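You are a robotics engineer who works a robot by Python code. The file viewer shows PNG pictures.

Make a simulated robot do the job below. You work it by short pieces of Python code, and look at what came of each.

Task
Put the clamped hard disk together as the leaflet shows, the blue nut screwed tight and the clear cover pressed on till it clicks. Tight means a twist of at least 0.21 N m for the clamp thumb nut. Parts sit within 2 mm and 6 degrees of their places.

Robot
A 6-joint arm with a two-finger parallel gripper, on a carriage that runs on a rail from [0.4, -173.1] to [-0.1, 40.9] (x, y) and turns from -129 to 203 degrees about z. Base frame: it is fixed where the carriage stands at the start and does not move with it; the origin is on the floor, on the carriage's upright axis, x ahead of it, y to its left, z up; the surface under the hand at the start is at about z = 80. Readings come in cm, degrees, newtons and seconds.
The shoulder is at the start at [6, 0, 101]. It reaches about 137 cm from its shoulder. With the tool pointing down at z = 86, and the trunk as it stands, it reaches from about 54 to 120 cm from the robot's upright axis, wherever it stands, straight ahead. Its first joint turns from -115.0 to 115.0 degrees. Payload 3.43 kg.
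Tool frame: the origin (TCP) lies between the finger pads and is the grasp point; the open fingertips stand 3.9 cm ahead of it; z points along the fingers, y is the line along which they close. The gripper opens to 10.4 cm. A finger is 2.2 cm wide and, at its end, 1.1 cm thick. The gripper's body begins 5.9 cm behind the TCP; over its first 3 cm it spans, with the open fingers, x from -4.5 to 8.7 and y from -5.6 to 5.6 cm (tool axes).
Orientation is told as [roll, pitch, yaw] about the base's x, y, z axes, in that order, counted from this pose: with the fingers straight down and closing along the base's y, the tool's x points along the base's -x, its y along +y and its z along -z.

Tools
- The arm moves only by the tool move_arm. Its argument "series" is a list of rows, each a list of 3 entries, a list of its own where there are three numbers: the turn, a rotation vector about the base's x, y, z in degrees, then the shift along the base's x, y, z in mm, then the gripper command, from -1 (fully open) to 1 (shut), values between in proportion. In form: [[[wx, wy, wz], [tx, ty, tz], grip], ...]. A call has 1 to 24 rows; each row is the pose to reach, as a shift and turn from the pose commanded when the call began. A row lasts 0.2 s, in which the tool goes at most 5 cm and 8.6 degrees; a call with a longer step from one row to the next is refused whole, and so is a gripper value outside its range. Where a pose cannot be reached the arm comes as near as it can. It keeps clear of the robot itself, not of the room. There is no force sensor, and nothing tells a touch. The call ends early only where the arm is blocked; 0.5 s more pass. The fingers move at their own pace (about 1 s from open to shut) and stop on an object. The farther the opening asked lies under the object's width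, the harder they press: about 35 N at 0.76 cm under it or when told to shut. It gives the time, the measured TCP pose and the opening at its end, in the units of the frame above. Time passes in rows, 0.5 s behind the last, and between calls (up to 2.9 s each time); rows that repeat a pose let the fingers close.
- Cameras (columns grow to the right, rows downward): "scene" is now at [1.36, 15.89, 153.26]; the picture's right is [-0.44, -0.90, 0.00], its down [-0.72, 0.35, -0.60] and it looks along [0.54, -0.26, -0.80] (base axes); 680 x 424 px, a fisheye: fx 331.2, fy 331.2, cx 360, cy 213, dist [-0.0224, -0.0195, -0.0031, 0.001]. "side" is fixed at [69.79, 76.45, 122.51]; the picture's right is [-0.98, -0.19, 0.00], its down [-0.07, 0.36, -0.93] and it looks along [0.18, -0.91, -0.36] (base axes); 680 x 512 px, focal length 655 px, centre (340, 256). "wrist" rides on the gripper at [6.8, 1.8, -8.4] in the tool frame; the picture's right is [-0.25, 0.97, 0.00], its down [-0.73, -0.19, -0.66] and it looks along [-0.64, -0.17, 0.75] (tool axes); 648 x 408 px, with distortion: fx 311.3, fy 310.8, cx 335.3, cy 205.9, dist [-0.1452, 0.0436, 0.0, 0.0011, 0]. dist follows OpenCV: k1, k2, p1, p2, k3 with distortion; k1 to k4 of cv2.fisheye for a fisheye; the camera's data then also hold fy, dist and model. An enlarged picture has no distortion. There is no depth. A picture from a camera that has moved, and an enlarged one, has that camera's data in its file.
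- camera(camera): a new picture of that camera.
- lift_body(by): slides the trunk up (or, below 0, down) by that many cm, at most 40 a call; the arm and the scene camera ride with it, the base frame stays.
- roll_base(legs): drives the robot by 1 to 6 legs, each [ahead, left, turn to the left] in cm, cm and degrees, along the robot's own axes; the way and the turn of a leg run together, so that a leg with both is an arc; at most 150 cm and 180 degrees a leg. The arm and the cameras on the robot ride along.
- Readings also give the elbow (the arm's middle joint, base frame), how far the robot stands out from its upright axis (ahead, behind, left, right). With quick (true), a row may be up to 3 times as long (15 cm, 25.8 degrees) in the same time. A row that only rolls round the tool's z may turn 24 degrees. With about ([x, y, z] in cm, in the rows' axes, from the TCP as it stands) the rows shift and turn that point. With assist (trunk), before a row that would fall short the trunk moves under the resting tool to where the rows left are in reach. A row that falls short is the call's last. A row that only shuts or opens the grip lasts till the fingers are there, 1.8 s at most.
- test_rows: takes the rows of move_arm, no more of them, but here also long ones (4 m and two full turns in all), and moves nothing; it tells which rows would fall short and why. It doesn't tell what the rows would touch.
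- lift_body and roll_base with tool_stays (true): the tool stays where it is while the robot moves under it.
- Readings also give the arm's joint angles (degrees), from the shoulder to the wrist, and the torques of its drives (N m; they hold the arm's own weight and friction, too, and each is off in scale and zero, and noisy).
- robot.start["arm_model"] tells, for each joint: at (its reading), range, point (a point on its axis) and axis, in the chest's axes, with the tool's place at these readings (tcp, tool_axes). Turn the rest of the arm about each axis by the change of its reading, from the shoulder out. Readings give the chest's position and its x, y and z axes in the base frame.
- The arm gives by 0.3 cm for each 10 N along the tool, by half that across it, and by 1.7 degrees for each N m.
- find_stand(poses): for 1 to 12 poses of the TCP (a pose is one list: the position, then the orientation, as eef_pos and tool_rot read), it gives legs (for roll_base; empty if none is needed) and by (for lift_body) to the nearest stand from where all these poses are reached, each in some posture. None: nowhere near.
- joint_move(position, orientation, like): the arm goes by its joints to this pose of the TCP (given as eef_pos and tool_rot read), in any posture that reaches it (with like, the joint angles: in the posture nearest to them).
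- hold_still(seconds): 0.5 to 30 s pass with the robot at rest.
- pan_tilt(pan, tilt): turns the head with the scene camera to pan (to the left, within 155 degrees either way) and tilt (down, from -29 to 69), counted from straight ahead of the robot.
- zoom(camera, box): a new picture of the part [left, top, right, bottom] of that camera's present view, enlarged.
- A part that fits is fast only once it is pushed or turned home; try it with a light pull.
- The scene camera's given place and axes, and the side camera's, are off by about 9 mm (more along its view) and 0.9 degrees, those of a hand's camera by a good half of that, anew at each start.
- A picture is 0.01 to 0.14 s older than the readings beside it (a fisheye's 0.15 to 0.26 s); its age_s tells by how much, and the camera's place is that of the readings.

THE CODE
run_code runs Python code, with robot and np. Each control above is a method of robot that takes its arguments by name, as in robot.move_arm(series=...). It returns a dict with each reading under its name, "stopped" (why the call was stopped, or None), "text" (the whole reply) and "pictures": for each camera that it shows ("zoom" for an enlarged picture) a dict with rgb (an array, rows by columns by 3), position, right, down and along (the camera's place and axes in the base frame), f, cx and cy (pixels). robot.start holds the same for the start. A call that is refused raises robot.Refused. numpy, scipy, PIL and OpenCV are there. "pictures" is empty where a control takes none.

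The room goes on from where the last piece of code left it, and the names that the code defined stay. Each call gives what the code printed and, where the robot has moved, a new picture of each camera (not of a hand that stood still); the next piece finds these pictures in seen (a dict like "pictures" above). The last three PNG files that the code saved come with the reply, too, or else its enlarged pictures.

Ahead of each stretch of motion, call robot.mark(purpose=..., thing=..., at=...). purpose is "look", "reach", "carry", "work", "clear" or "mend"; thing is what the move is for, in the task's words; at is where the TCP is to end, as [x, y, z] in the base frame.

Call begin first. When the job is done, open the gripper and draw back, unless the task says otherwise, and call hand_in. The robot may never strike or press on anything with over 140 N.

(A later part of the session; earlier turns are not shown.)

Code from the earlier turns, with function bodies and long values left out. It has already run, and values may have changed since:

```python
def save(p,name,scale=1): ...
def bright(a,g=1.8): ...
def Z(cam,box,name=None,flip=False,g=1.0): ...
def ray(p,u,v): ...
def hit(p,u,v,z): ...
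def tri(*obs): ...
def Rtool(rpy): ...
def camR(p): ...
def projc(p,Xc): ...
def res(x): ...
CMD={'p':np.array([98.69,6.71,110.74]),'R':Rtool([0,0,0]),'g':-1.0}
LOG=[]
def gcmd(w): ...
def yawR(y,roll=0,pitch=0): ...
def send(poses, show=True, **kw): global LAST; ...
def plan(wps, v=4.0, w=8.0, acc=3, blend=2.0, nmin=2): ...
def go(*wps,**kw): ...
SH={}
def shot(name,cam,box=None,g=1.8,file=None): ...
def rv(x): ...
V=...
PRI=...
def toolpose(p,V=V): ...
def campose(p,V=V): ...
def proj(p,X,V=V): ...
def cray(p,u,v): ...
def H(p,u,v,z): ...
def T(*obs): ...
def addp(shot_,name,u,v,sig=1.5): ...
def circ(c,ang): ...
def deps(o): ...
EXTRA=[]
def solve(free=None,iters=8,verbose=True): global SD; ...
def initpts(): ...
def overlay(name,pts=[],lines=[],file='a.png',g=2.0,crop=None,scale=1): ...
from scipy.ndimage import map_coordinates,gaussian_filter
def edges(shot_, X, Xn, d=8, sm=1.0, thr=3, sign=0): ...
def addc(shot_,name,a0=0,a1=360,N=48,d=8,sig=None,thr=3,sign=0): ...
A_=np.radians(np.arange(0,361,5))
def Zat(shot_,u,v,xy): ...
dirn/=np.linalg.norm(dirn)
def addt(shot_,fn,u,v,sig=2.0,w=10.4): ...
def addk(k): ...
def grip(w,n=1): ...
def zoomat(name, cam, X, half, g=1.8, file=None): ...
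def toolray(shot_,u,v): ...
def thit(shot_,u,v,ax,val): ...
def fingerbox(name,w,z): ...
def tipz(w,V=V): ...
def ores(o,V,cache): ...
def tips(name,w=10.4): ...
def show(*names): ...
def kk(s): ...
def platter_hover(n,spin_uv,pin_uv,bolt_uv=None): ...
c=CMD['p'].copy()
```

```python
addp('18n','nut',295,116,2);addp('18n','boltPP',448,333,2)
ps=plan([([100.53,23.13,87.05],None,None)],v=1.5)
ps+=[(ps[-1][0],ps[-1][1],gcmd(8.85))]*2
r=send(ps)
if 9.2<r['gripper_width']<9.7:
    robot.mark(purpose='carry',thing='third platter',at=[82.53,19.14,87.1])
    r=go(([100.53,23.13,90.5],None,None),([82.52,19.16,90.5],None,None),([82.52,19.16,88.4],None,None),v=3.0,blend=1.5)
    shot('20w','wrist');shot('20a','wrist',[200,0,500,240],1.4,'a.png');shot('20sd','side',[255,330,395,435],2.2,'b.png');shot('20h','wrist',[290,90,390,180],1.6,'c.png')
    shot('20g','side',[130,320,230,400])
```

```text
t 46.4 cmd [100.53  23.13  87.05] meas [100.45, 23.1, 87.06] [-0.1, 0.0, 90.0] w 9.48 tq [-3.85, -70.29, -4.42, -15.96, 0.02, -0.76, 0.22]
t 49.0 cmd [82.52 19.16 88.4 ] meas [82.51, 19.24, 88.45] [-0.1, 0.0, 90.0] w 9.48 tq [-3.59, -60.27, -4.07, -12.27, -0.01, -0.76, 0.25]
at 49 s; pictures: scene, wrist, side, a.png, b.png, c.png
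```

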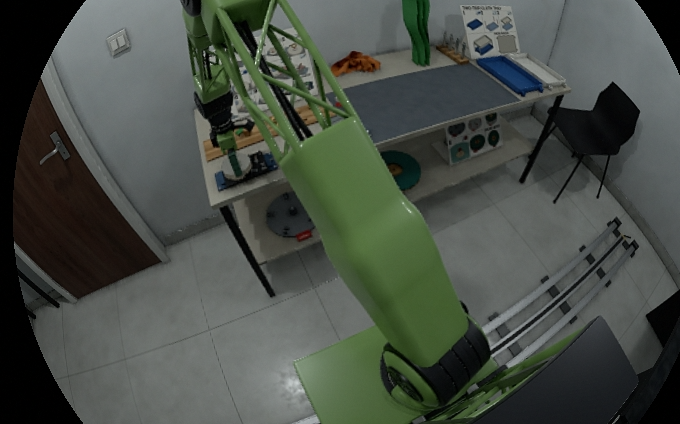

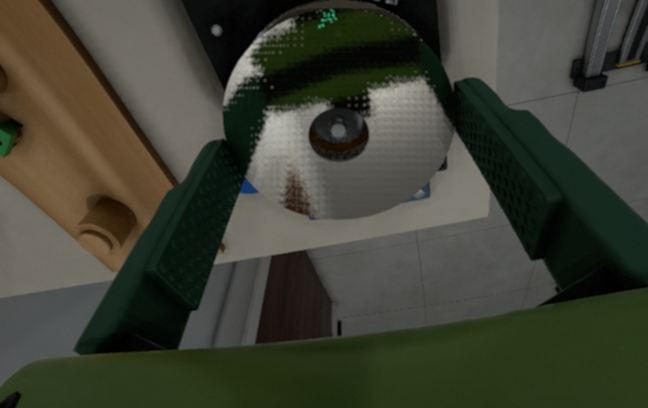

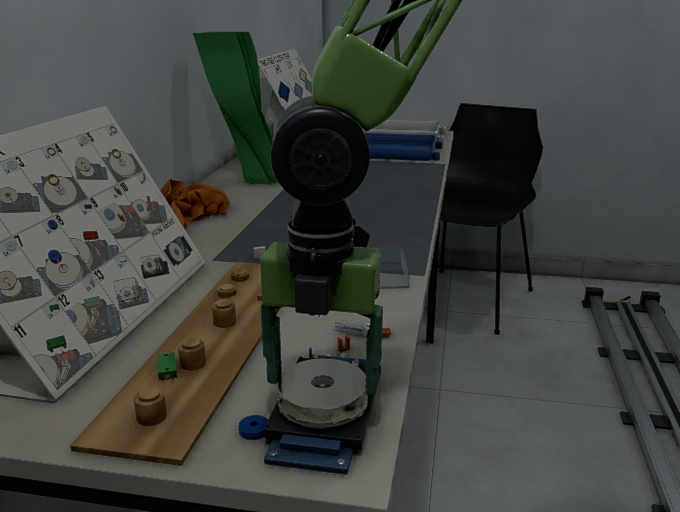

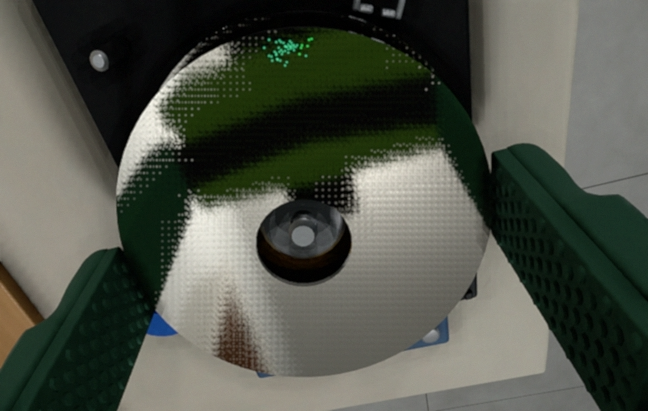

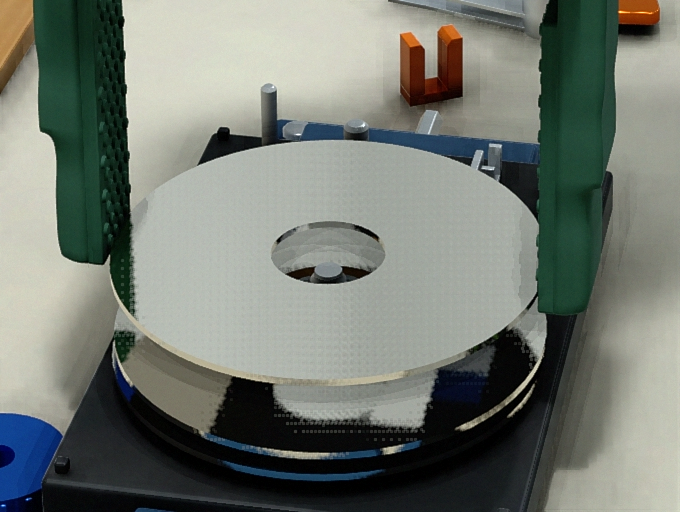

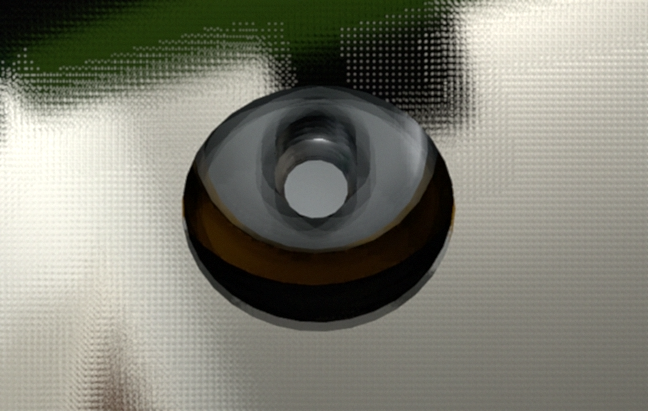

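```python
platter_hover('20',(316,188.5),(98.5,60),(431,335))
V['nuto']=np.r_[V['nut'],1.65]
for d in(10,4):
    addc('18n','nuto',60,230,16,d=d);addc('8d','nuto',-60,70,16,d=d);addc('sd1','nuto',230,380,12,d=4);solve(free=['nuto'],verbose=False)
show('nut','nuto')
overlay('sd1',[V['nut']],[circ(V['nuto'],A_),circ(np.r_[V['nuto'][:2],80.04,V['nuto'][3]],A_)],file='c.png',crop=(20,260,190,400),scale=4)
print('ring2 top',Zat('18sdh',325,160,V['spin'][:2]-dirn*1.65))
print(H('18n',431,243,82.0),H('18n',519,0,82.0))
```

```text
k23 [ 0.043 -0.045  0.094 -0.004 -0.003 -0.006] [0.133 0.137 0.173 0.024 0.025 0.034]
spin [82.533 19.137 84.491] [0.022 0.023 0.033]
h20 [82.525 19.177 84.963  4.749] [0.024 0.027 0.032 0.005]
h20i [82.527 19.179 84.966  1.244] [0.023 0.026 0.033 0.004]
offset [-0.006  0.041  0.475]
nut [89.289 22.304 80.966] None
nuto [89.291 22.307 80.955  1.596] [0.006 0.007 0.016 0.011]
ring2 top [82.902 17.529 83.528]
[87.517 24.304 82.   ] [87.474 21.258 82.   ]
at 49 s; pictures: a.png, b.png, c.png
```

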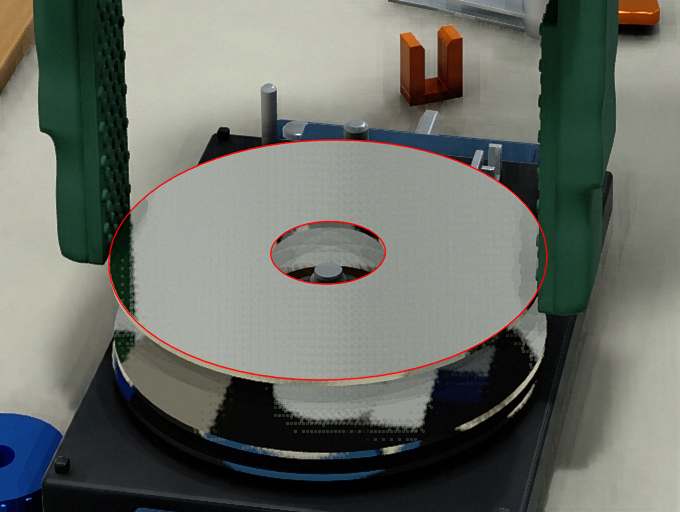

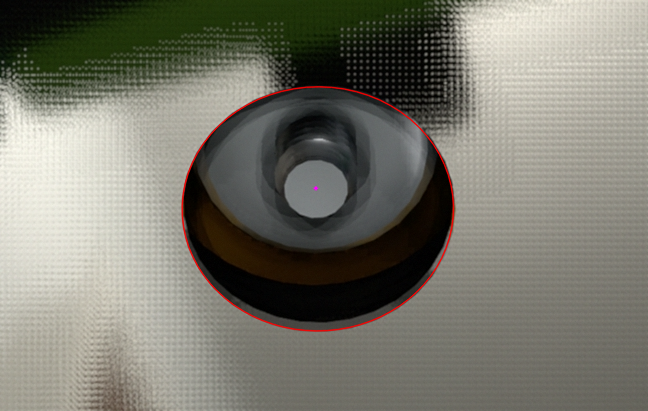

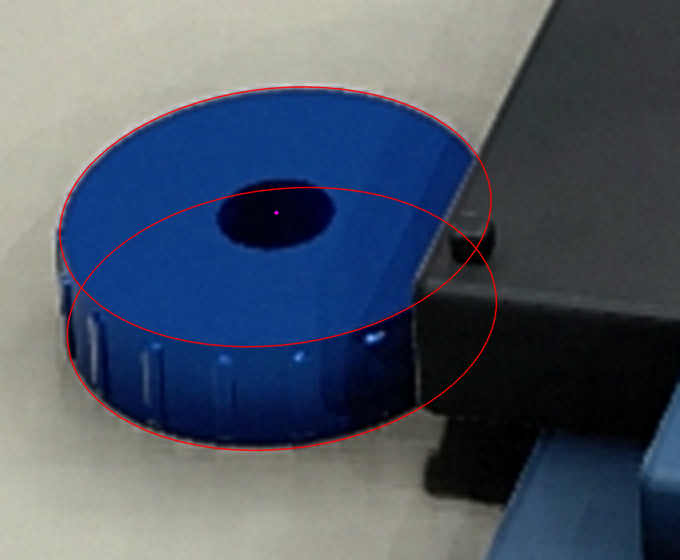

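```python
r=go(([82.525,19.125,87.9],None,None),([82.525,19.125,87.10],None,None),v=0.5,blend=0.2)
shot('21a','wrist',[200,0,500,240],1.6,'a.png');shot('21sd','side',[255,340,395,445],2.2,'b.png');shot('21h','wrist',[290,90,390,180],1.6,'c.png')
```

```text
t 50.3 cmd [82.525 19.125 87.1  ] meas [82.49, 19.18, 87.13] [0.0, 0.0, 90.0] w 9.48 tq [-2.92, -59.81, -4.98, -11.61, 0.08, -0.9, 0.1]
at 50 s; pictures: scene, wrist, side, a.png, b.png, c.png
```

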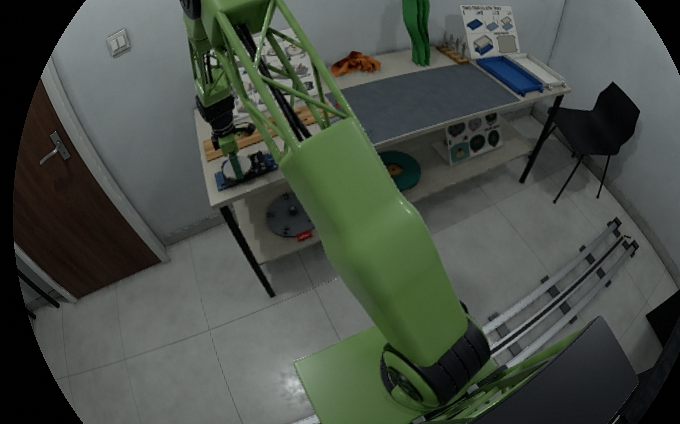

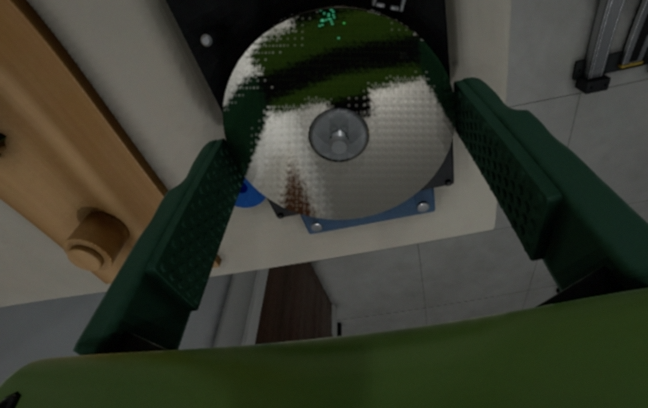

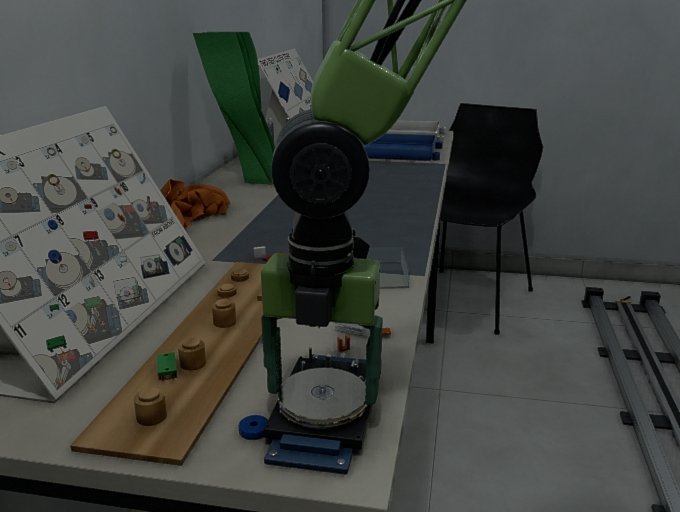

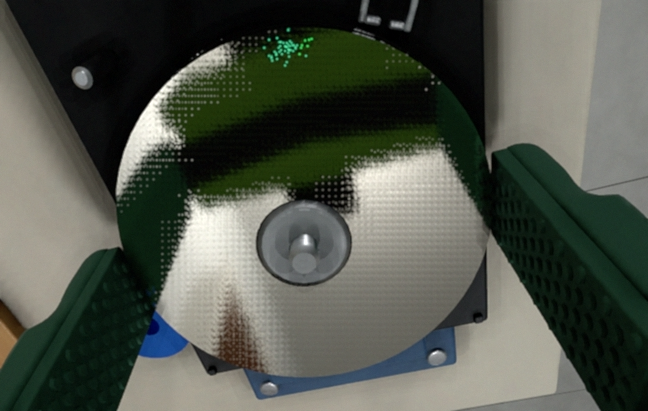

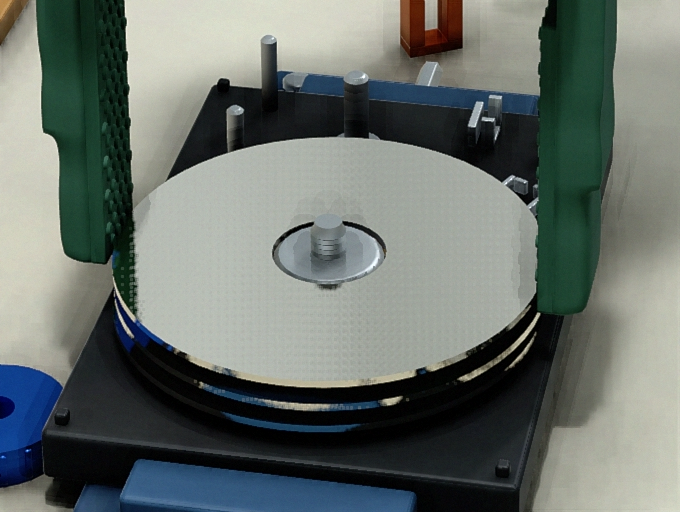

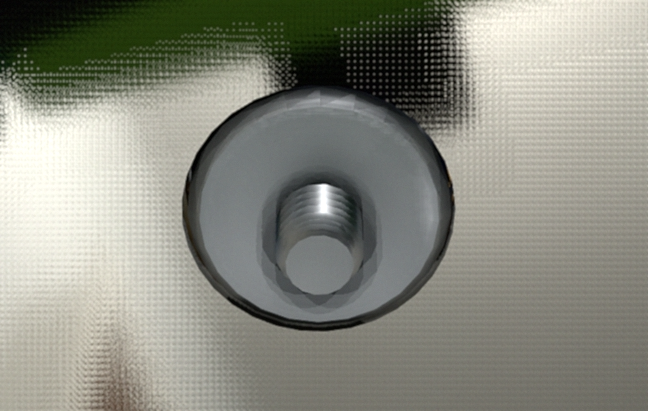

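```python
t=robot.test_rows(series=[[[0,0,90],[68,32,30],0],[[0,0,90],[68,32,-42],0],[[0,0,90],[0,0,10],0]]);print(t['text'])
robot.mark(purpose='clear',thing='third platter',at=[82.52,19.12,90.0])
c=CMD['p'].copy()
send([(c+[0,0,0.03],CMD['R'],gcmd(10.1))]*2,show=False)
robot.mark(purpose='reach',thing='blue clamp thumb nut',at=[89.3,22.3,82.87])
r=go(([c[0],c[1],90.0],None,None),([89.32,22.31,89.5],yawR(179),gcmd(4.3)),([89.32,22.31,85.0],None,None),v=3.0,w=8.3,blend=1.2)
print(r['text'])
shot('22w','wrist');shot('22a','wrist',[270,50,420,180],1.8,'a.png');shot('22sd','side',[215,375,305,450],2.2,'b.png');shot('22sdh','side',[270,360,380,440],2.2,'c.png')
```

```text
every row is in reach
t 54.9 cmd [89.32 22.31 85.  ] meas [89.22, 22.31, 84.87] [0.1, 0.1, 179.0] w 4.22 tq [-4.38, -64.48, -4.05, -12.58, 0.08, -0.85, 0.21]
clock: 54.9
eef_pos: [89.22, 22.31, 84.87]
tool_rot: [0.1, 0.1, 179.0]
gripper_width: 4.22
joint angles: [-15.0, 50.3, 0.0, 94.8, 0.0, 34.8, -163.9]
joint torques: [-4.38, -64.48, -4.05, -12.58, 0.08, -0.85, 0.21]
elbow: [60.47, 14.47, 141.54]
joints allow a turn about the tool's z of: [330.0, 0.0]
trunk travel left (down, up): [-62.5, 36.5]
robot x, y, heading: [0.08, -0.1, 0.0]
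stands out: [98.8, 25.2, 63.9, 196.1]
chest position: [0.04, -0.06, 100.99]
chest axes: [[1.0, 0.0, 0.0], [0.0, 1.0, 0.0], [0.0, 0.0, 1.0]]
head pan, tilt: [-26.0, 53.0]
at 55 s; pictures: scene, wrist, side, a.png, b.png, c.png
```

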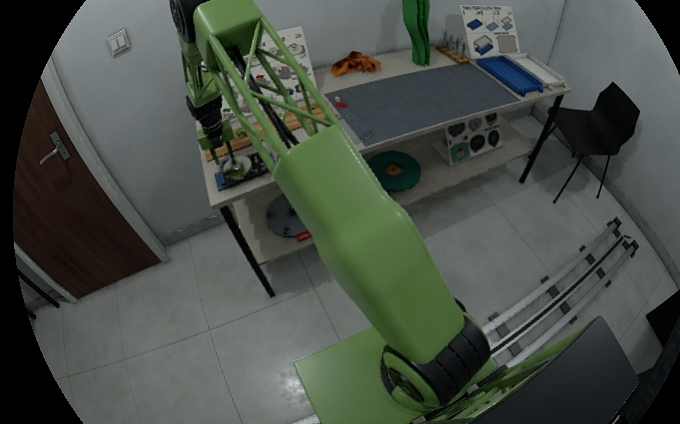

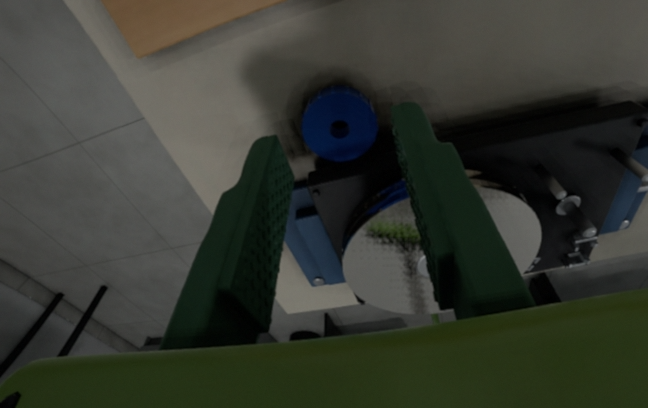

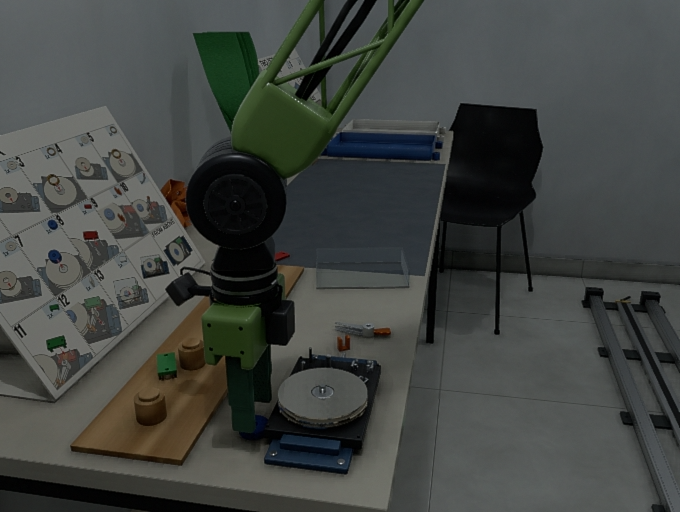

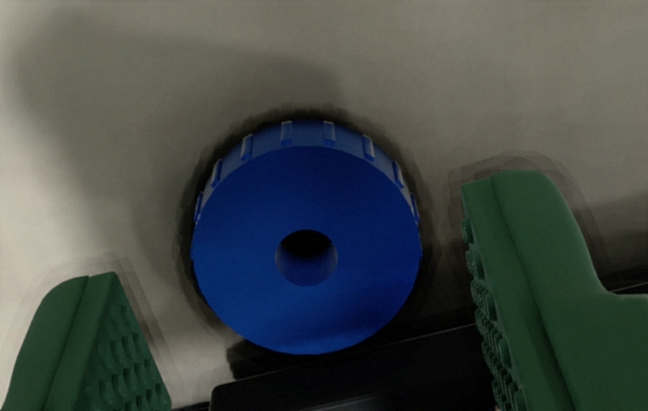

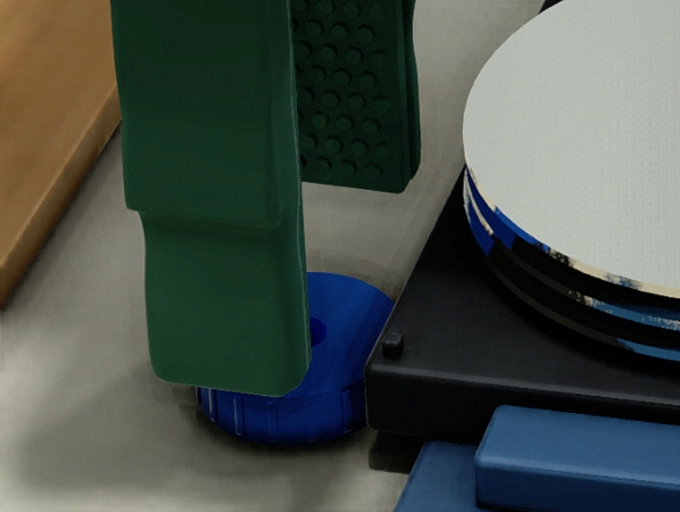

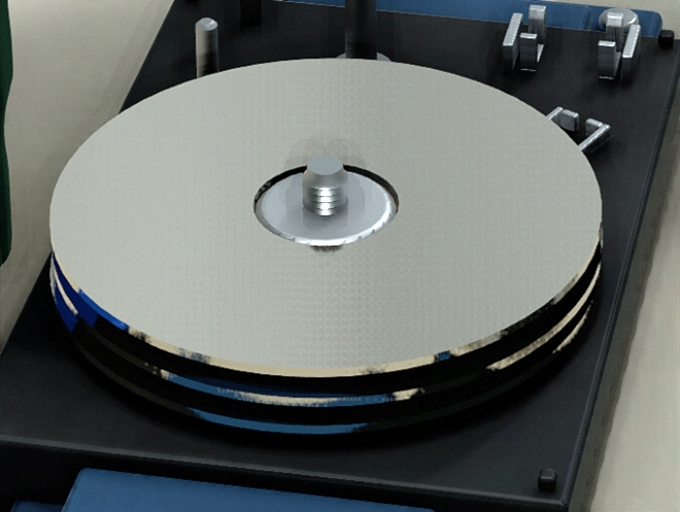

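```python
shot('22b','wrist',[500,120,648,280],2.5,'b.png')
addp('22a','nut',306.5,258,1.5);addp('22w','boltPM',320,282,0.8)
EXTRA.append((lambda V:(V['nut']-V['nuto'][:3])/0.015,['nut','nuto']))
addt('22sd',(-1,1),403,193,2,4.22)
solve(verbose=False)
for d in(6,4):
    addc('22a','nuto',100,260,20,d=d);solve(verbose=False)
show(kk('22a'),'nut','nuto','wrist','spin')
print(toolpose(SH['22a'])[1],proj('22b',[V['pivot'],V['pin1'],V['pin2'],V['boltMM']]))
overlay('22a',[tips('22a',4.22),V['nut']],[circ(V['nuto'],A_)],file='a.png')
print('platter3 top',Zat('22sdh',325,58,V['spin'][:2]-dirn*4.75))
```

```text
k26 [ 0.01  -0.007 -0.224 -0.009  0.025 -0.024] [0.145 0.141 0.198 0.029 0.028 0.032]
nut [89.288 22.304 80.953] [0.026 0.025 0.038]
nuto [89.287 22.307 80.95   1.596] [0.025 0.024 0.037 0.009]
wrist [ 0.445 -0.357  0.114 -0.776 -0.298  0.485] [0.078 0.085 0.088 0.021 0.022 0.03 ]
spin [82.535 19.131 84.492] [0.021 0.022 0.033]
[89.311 22.335 84.976] [[409.611 286.144]
 [328.466 193.456]
 [574.634 145.215]
 [505.544 264.665]]
platter3 top [83.58  14.498 83.713]
at 55 s; pictures: b.png, a.png
```

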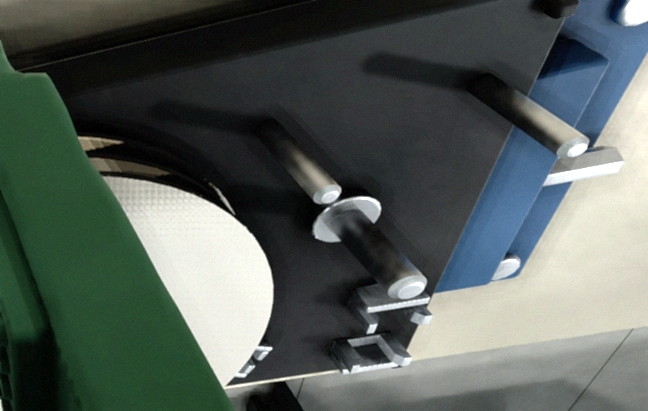

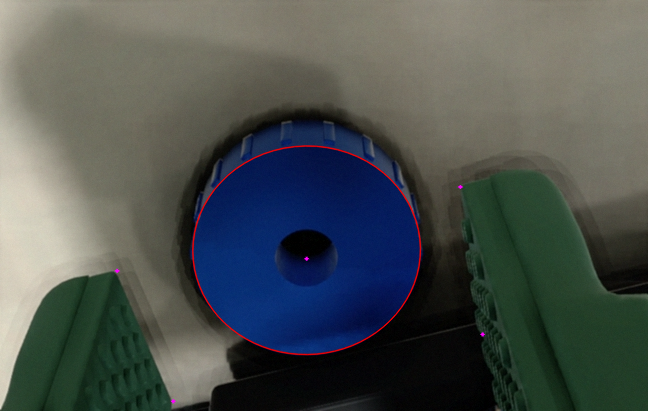

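```python
addp('22b','pivot',409,289,1.5);addp('22b','pin1',330,196,1.5);addp('22b','pin2',576,149,1.5);addp('22b','boltMM',507,267,2)
ps=plan([([89.30,22.29,82.90],None,gcmd(3.9))],v=1.2)
ps+=[(np.array([89.30,22.29,82.87]),ps[-1][1],gcmd(2.4))]*3
r=send(ps)
shot('23a','wrist',[270,80,420,210],1.8,'c.png')
if 2.85<r['gripper_width']<3.45:
    robot.mark(purpose='carry',thing='blue clamp thumb nut',at=[82.53,19.13,86.9])
    r=go(([89.45,22.29,85.0],None,None),([89.3,22.29,88.8],None,None),([82.53,19.12,88.8],None,None),([82.53,19.12,87.6],None,None),v=2.6,blend=1.0)
    shot('24w','wrist');shot('24a','wrist',[270,80,420,210],2,'a.png');shot('24sd','side',[280,345,370,420],2.2,'b.png');shot('24p','wrist',[190,0,600,260])
```

```text
t 57.1 cmd [89.3  22.29 82.87] meas [89.21, 22.3, 82.79] [0.1, 0.0, 179.0] w 2.95 tq [-3.43, -65.26, -4.02, -12.51, 0.09, -0.83, 0.2]
t 59.2 cmd [82.53 19.12 87.6 ] meas [82.4, 19.12, 87.64] [0.1, 0.0, 179.0] w 2.95 tq [-3.77, -59.37, -4.58, -11.8, 0.18, -0.96, 0.13]
at 59 s; pictures: scene, wrist, side, c.png, a.png, b.png
```

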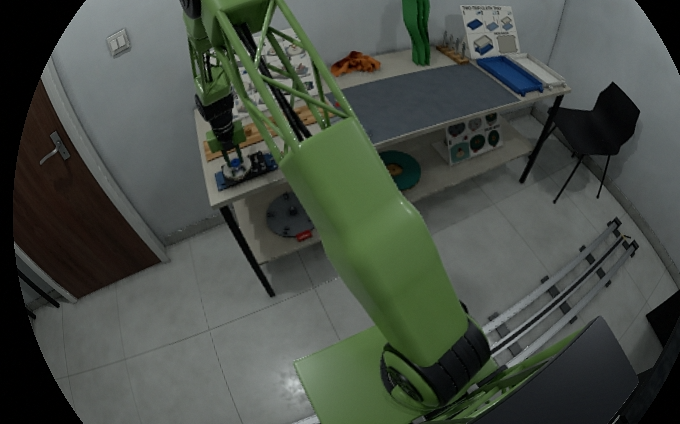

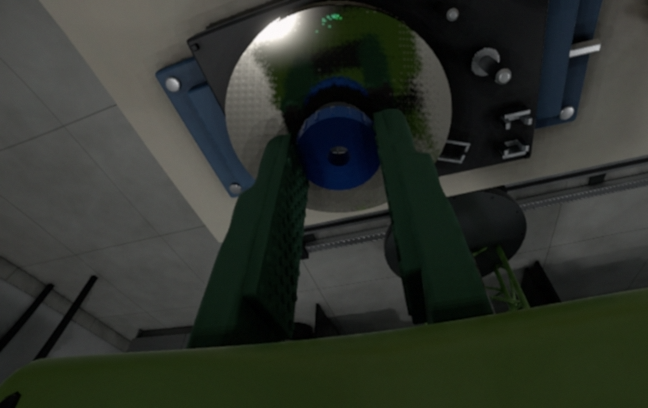

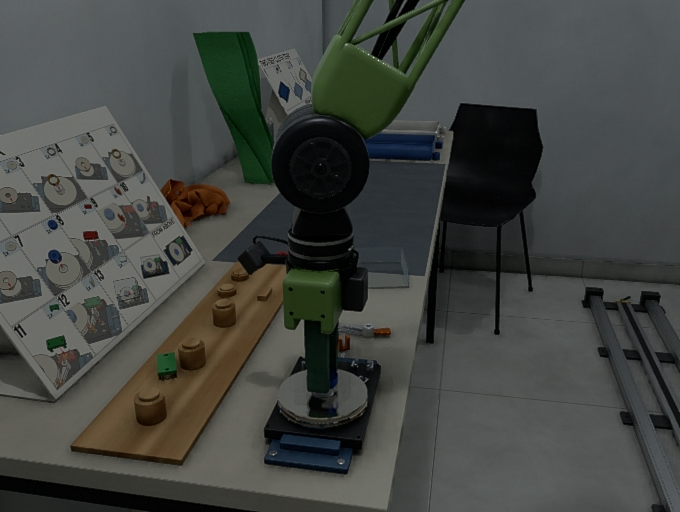

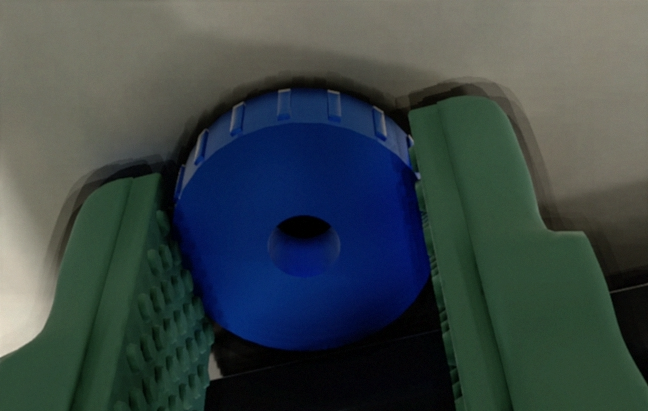

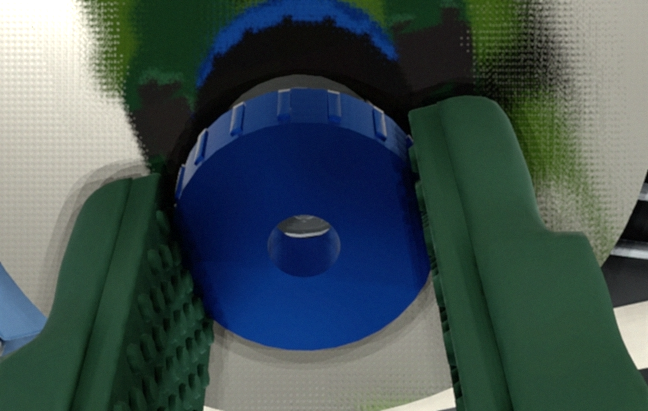

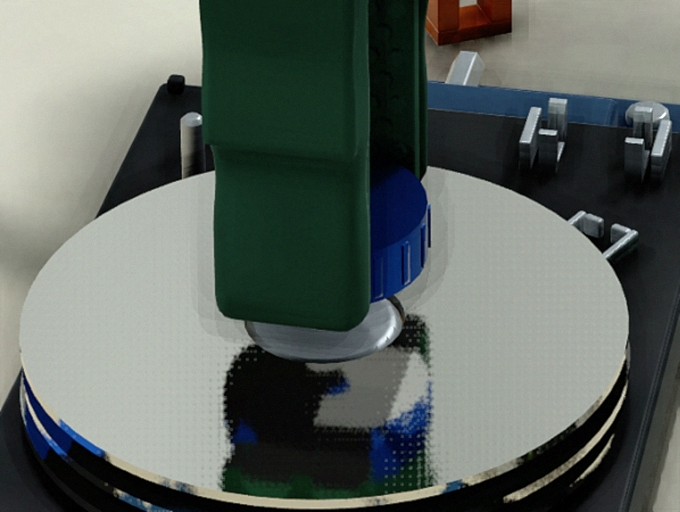

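```python
shot('24b','wrist',[420,0,600,170],2.2);shot('24c','wrist',[140,20,290,210],2.2)
overlay('24b',[V['pivot'],V['pin1'],V['boltMM']],file='b.png');overlay('24c',[V['boltPP'],V['boltPM']],file='c.png')
print(proj('24b',[V['pivot'],V['pin1'],V['boltMM']]),proj('24c',[V['boltPP'],V['boltPM']]))
save(bright(SH['24b']['rgb'],1.6),'b.png');save(bright(SH['24c']['rgb'],1.6),'c.png')
```

```text
[[302.12  200.289]
 [191.117  58.326]
 [454.473 273.695]] [[242.632 150.156]
 [382.369 369.755]]
at 59 s; pictures: b.png, c.png
```

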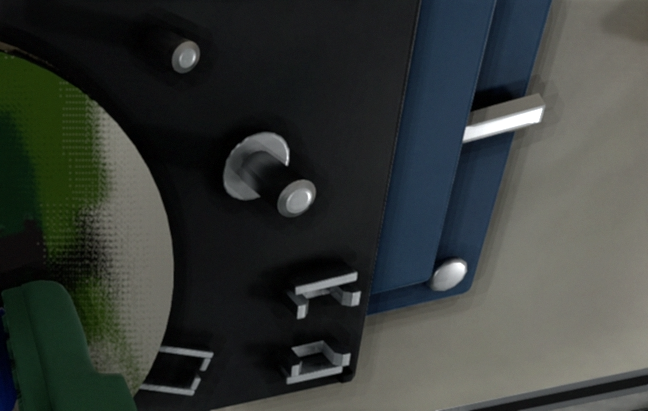

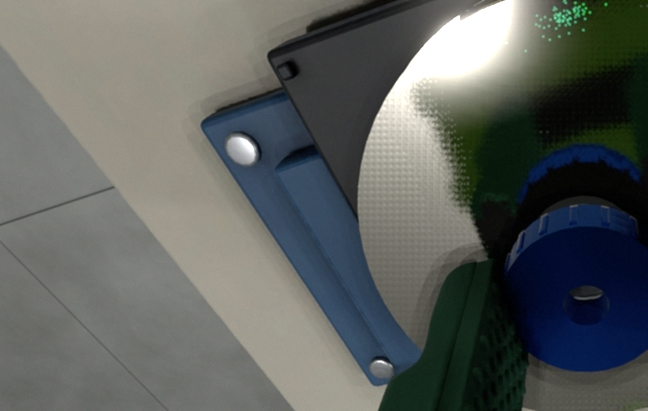

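```python
addp('24b','pivot',297,199,1);addp('24b','pin1',186,57,1);addp('24b','boltMM',451,274,1.5);addp('24c','boltPP',240,150,1.5);addp('24c','boltPM',380,368,1.5)
V['P3']=np.r_[V['spin'][:2],83.69,4.75];PRI['P3']=(V['P3'].copy(),np.array([.04,.04,.1,.005]))
solve(verbose=False)
o='h24';V[o]=np.array([82.53,19.12,85.68,1.596]);PRI[o]=(V[o].copy(),np.array([1,1,.1,.005]))
for d in(8,4):
    addc('24a',o,150,230,16,d=d);addc('24a',o,-40,40,16,d=d,thr=1.5);addc('24sd',o,205,240,8,d=d)
    addc('22sdh','P3',200,365,24,d=4);addc('24c','P3',30,130,16,d=4)
    solve(verbose=False)
show(kk('24a'),'spin',o,'P3','wrist');print(V[o][:3]-V['spin'],toolpose(SH['24a'])[1])
overlay('24a',[V['spin']],[circ(V[o],A_),circ(np.r_[V['spin'],0.3],A_),circ(np.r_[V[o][:3],0.43],A_)],file='a.png');overlay('24sd',[V['spin']],[circ(V[o],A_)],file='b.png')
```

```text
k28 [-0.046 -0.007 -0.029 -0.018 -0.04   0.034] [0.122 0.135 0.124 0.024 0.024 0.032]
spin [82.535 19.144 84.483] [0.018 0.02  0.03 ]
h24 [82.521 19.101 85.768  1.597] [0.027 0.025 0.041 0.005]
P3 [82.539 19.098 83.679  4.749] [0.019 0.024 0.029 0.005]
wrist [ 0.467 -0.347  0.13  -0.78  -0.29   0.487] [0.07  0.079 0.085 0.02  0.021 0.028]
[-0.014 -0.043  1.285] [82.512 19.08  87.634]
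at 59 s; pictures: a.png, b.png
```

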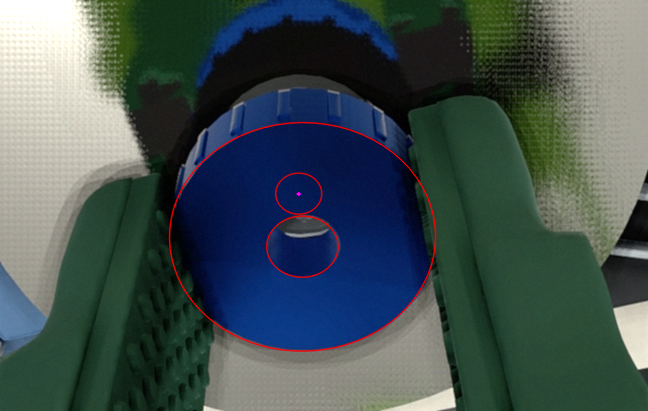

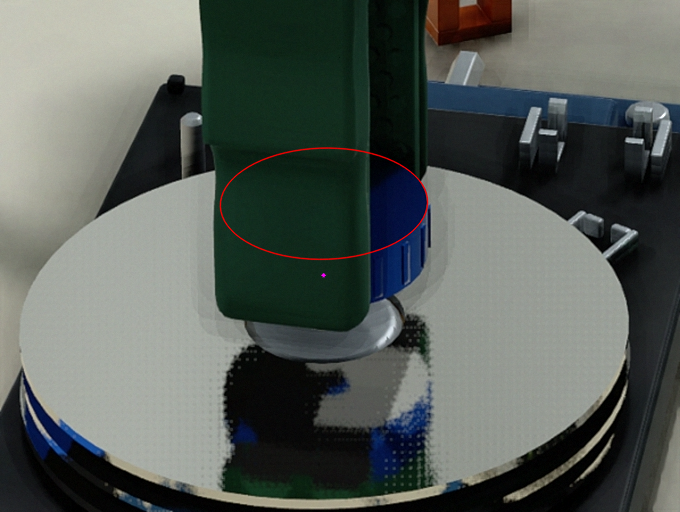

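```python
r=go(([82.545,19.16,87.3],None,None),([82.545,19.16,86.65],None,None),v=0.35,blend=0.15)
shot('25w','wrist');shot('25a','wrist',[270,80,420,210],2,'a.png');shot('25sd','side',[280,345,370,420],2.2,'b.png');shot('25b','wrist',[420,0,600,170],1.6,'c.png')
```

```text
t 60.3 cmd [82.545 19.16  86.65 ] meas [82.48, 19.23, 86.99] [0.1, 0.1, 179.0] w 2.95 tq [-3.89, -53.56, -4.43, -9.87, 0.19, -0.99, 0.11]
at 60 s; pictures: scene, wrist, side, a.png, b.png, c.png
```

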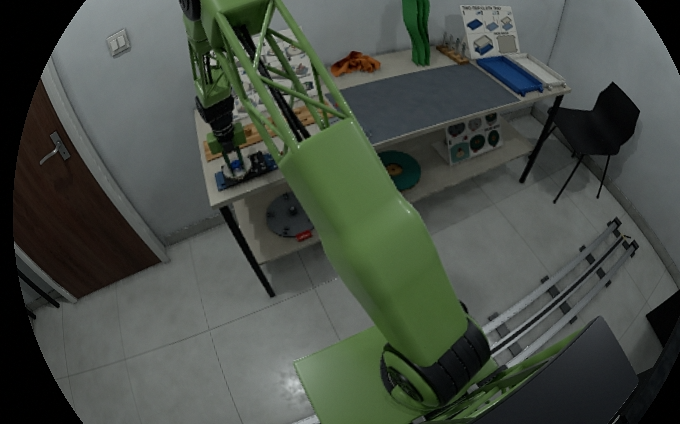

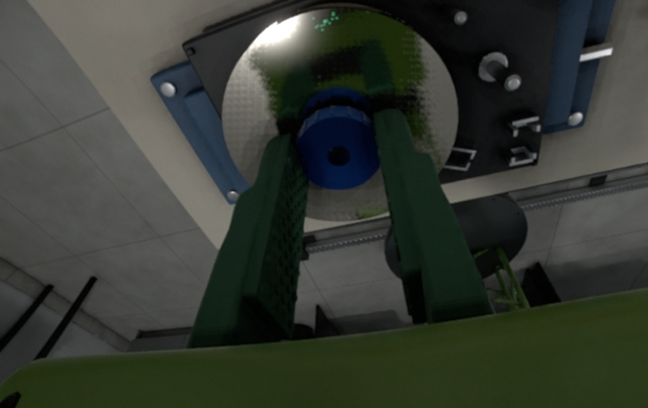

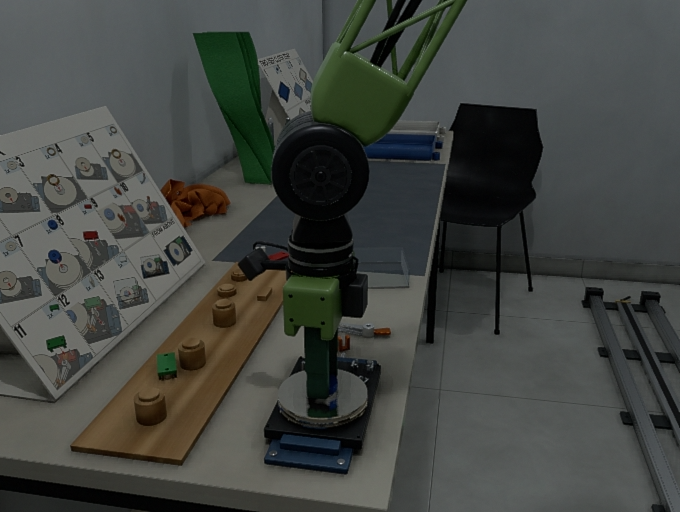

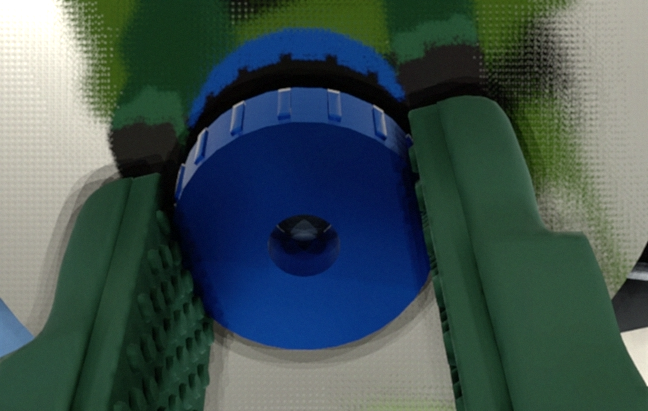

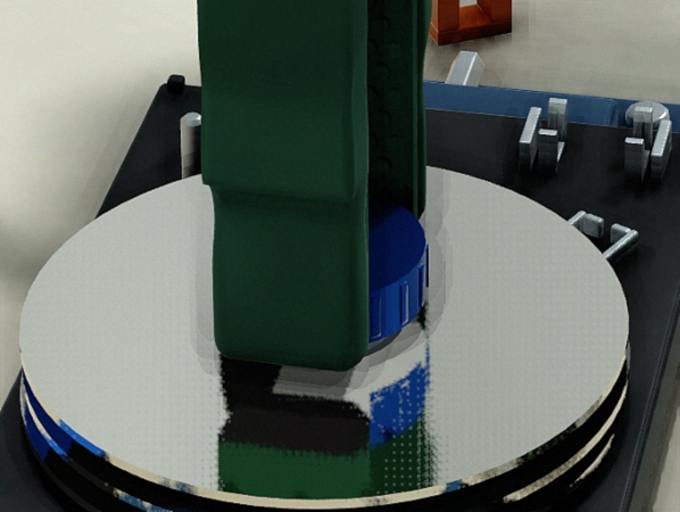

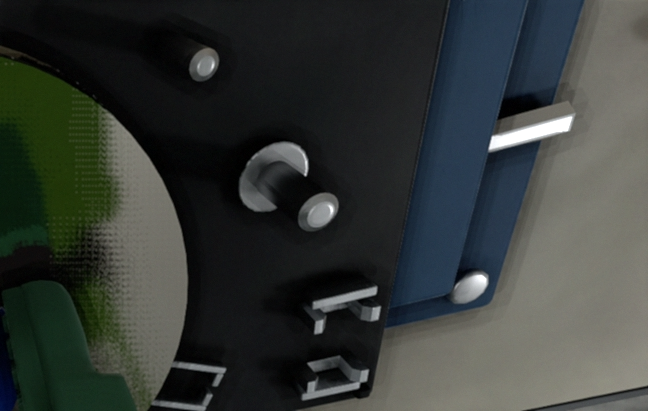

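```python
YAW=179.0
def twist(deg,dz=0.0,step=18.0,g=None,show=True):
    global YAW
    n=max(1,int(np.ceil(abs(deg)/step+ (1 if abs(deg)>40 else 0))))
    k=np.arange(n)+0.5; sp=np.minimum(1,np.minimum(k,n-k)) if n>2 else np.ones(n); s=np.cumsum(sp)/sp.sum()
    c=CMD['p'].copy(); out=[]
    ps=[(c+[0,0,dz*x],yawR(YAW+deg*x),CMD['g'] if g is None else g) for x in s]
    # send in calls that stay under 180 degrees so that the rotation vector stays continuous
    rows=[[[0,0,float(deg*x)],[0,0,float(dz*x*10)],float(p[2])] for x,p in zip(s,ps)]
    r=robot.move_arm(series=rows)
    CMD['p'],CMD['R'],CMD['g']=ps[-1]; YAW+=deg
    LOG.append(dict(cmd=dict(CMD),r={k:v for k,v in r.items() if k!='pictures'}))
    if r['stopped']: print('STOPPED',r['stopped'],r['text'])
    if show: print('t',r['clock'],'yaw',YAW,'cmd',CMD['p'],'meas',r['eef_pos'],r['tool_rot'],'w',r['gripper_width'],'tq',r['joint torques'],'j7',r['joint angles'][-1])
    return r
robot.mark(purpose='work',thing='blue clamp thumb nut',at=[82.54,19.15,86.45])
try:
    r=twist(-179,dz=-0.08)
except robot.Refused as e:
    print('refused',e); r=twist(-179)
shot('26w','wrist');shot('26a','wrist',[270,80,420,210],2,'a.png');shot('26sd','side',[280,345,370,420],2.2,'b.png');shot('26b','wrist',[70,0,260,200],1.8,'c.png')
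```

```text
t 62.9 yaw 0.0 cmd [82.545 19.16  86.57 ] meas [82.44, 19.13, 86.92] [-0.2, 0.0, 0.1] w 2.95 tq [-3.88, -54.86, -4.29, -9.81, 0.19, -0.95, 0.04] j7 14.1
at 63 s; pictures: scene, wrist, side, a.png, b.png, c.png
```

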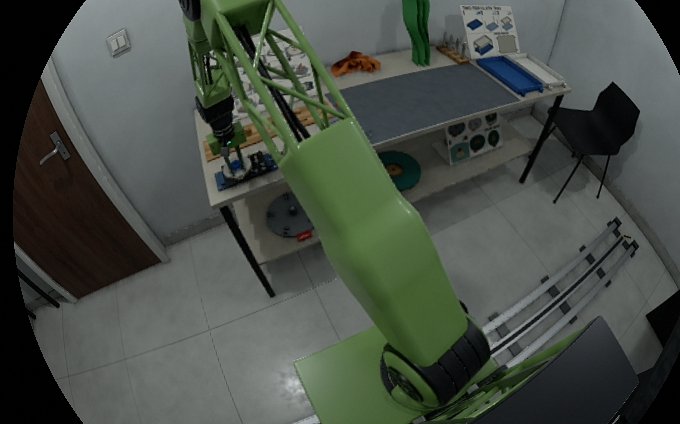

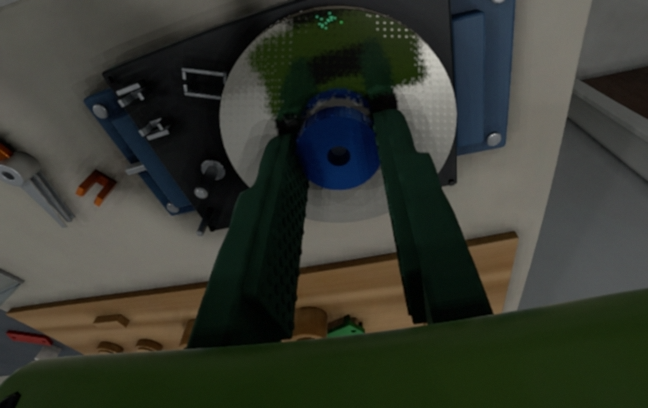

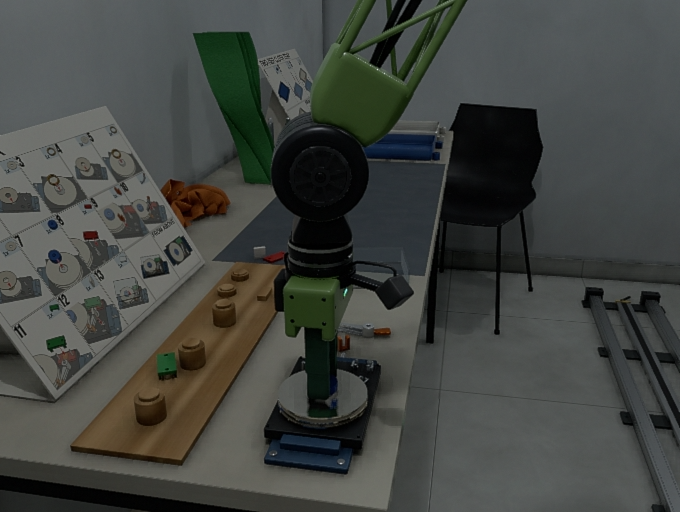

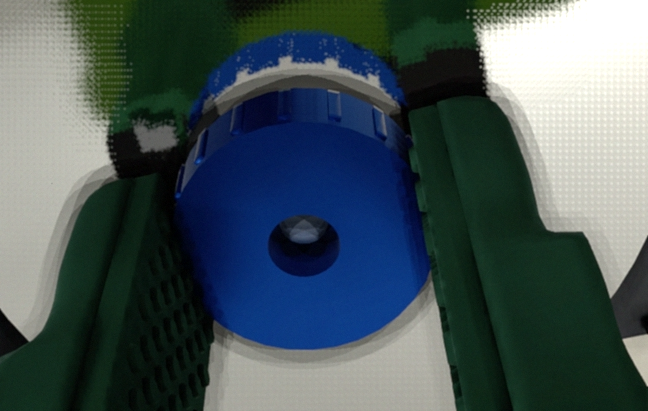

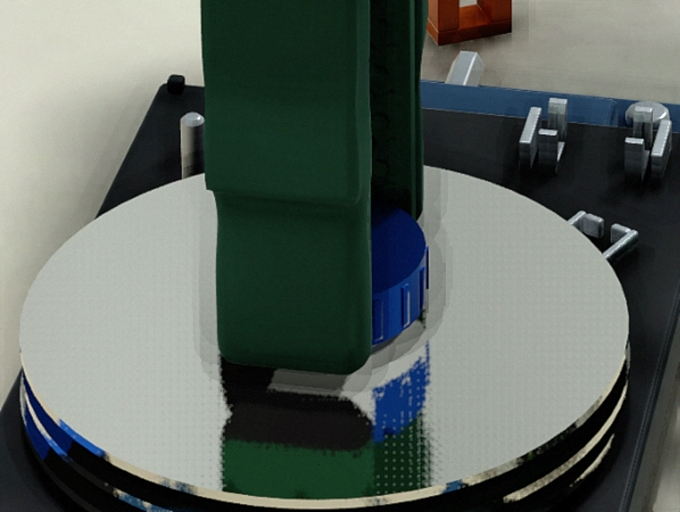

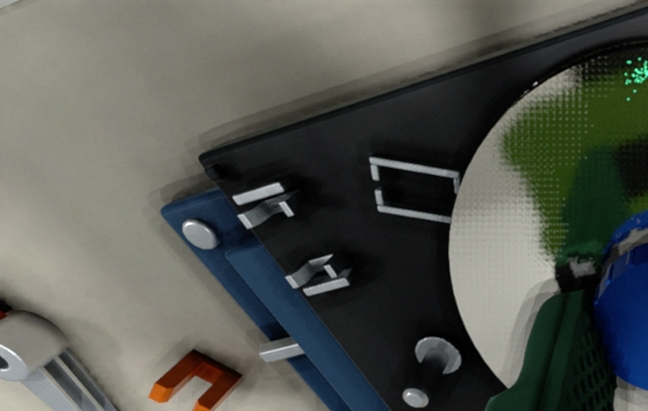

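```python
shot('26c','wrist',[0,130,140,240]);shot('26d','wrist',[100,55,240,150]);shot('26e','wrist',[305,290,385,345]);shot('26f','wrist',[140,145,240,245])
shot('26z','side',[315,372,350,412],3,'c.png')
def nut_h(s,a0=205,a1=245,z0=85.0):
    best=[]
    for z in np.arange(z0-0.6,z0+0.4,0.005):
        c=np.r_[V['spin'][:2],z,1.597]; ang=np.radians(np.linspace(a0,a1,25)); q=proj(s,circ(c,ang)); q2=proj(s,circ(c+[0,0,0.03,0],ang));q3=proj(s,circ(c-[0,0,0.03,0],ang))
        im=SH[s]['rgb'].astype(float); b=im[...,2]-im[...,0]
        f=lambda q:map_coordinates(b,[q[:,1],q[:,0]],order=1).mean()
        best.append((f(q3)-f(q2),z))
    return max(best)
for s in('24sd','25sd','26sd'): print(s,nut_h(s,215,245,85.75 if s=='24sd' else 85.0))
a=np.hstack([SH[s]['rgb'][160:380,340:460] for s in('24sd','25sd','26sd')]);save(bright(a,3),'a.png',2.5)
save(bright(SH['26d']['rgb'],2),'b.png')
```

```text
24sd (np.float64(10.512551887635116), np.float64(85.8099999999994))
25sd (np.float64(12.341440092592771), np.float64(85.0699999999994))
26sd (np.float64(13.406274961355223), np.float64(85.00499999999946))
at 63 s; pictures: c.png, a.png, b.png
```

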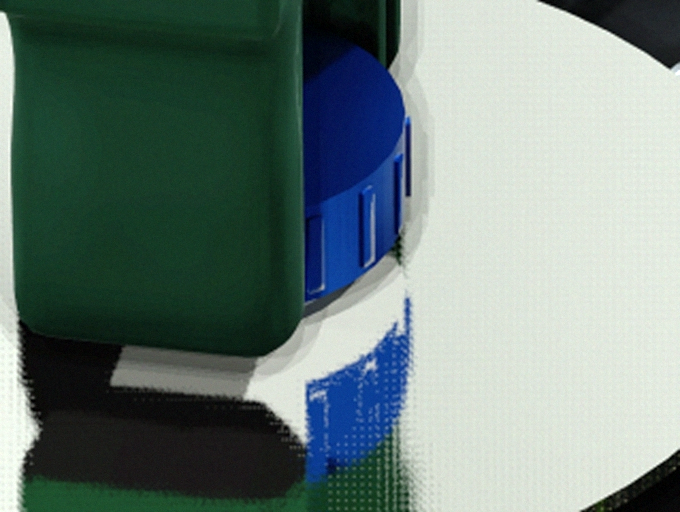

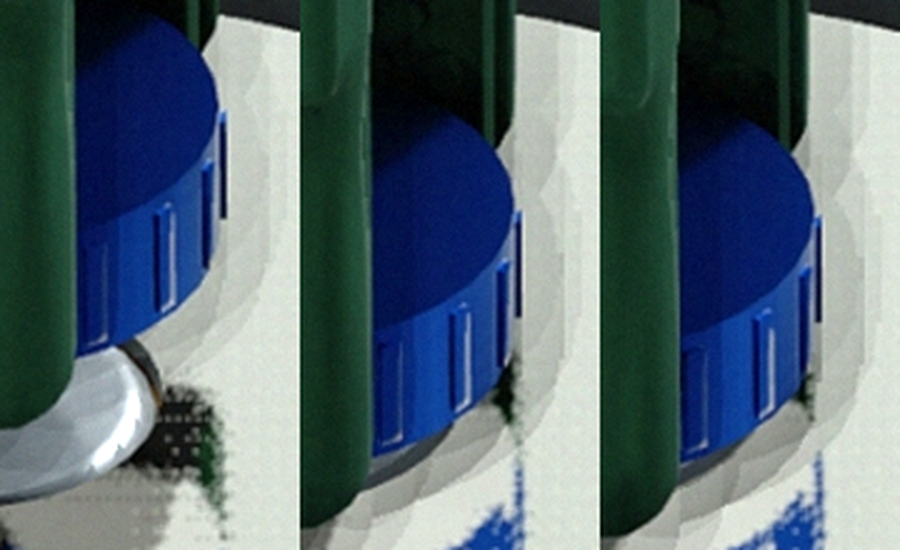

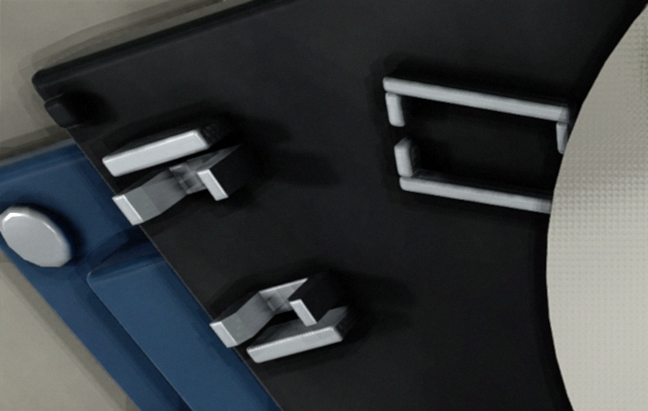

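```python
r=twist(-153,dz=0.10,step=21)
shot('27sd','side',[280,345,370,420]);print(nut_h('27sd',215,245,85.0))
def regrip(back,dz=0.0):
    send([(CMD['p']+[0,0,dz],CMD['R'],gcmd(3.95))]*2,show=False)
    twist(back,step=23,show=False)
    return send([(CMD['p'].copy(),CMD['R'],gcmd(2.4))]*2)
r=regrip(332,dz=0.12)
shot('28sd','side',[280,345,370,420],2.2,'b.png');shot('28a','wrist',[270,80,420,210],2,'a.png');print(nut_h('28sd',215,245,85.0))
```

```text
t 65.1 yaw -153.0 cmd [82.545 19.16  86.67 ] meas [82.44, 19.13, 86.87] [0.0, 0.1, -152.5] w 2.95 tq [-3.97, -56.91, -4.52, -11.22, 0.09, -0.89, 0.14] j7 166.6
(np.float64(0.3249656977038309), np.float64(84.88999999999956))
t 71.3 cmd [82.545 19.16  86.79 ] meas [82.4, 19.18, 86.71] [0.0, 0.2, 179.1] w 3.15 tq [-4.75, -62.1, -3.82, -13.02, 0.15, -0.86, 0.25]
(np.float64(14.982557959587659), np.float64(84.9549999999995))
at 71 s; pictures: scene, wrist, side, b.png, a.png
```

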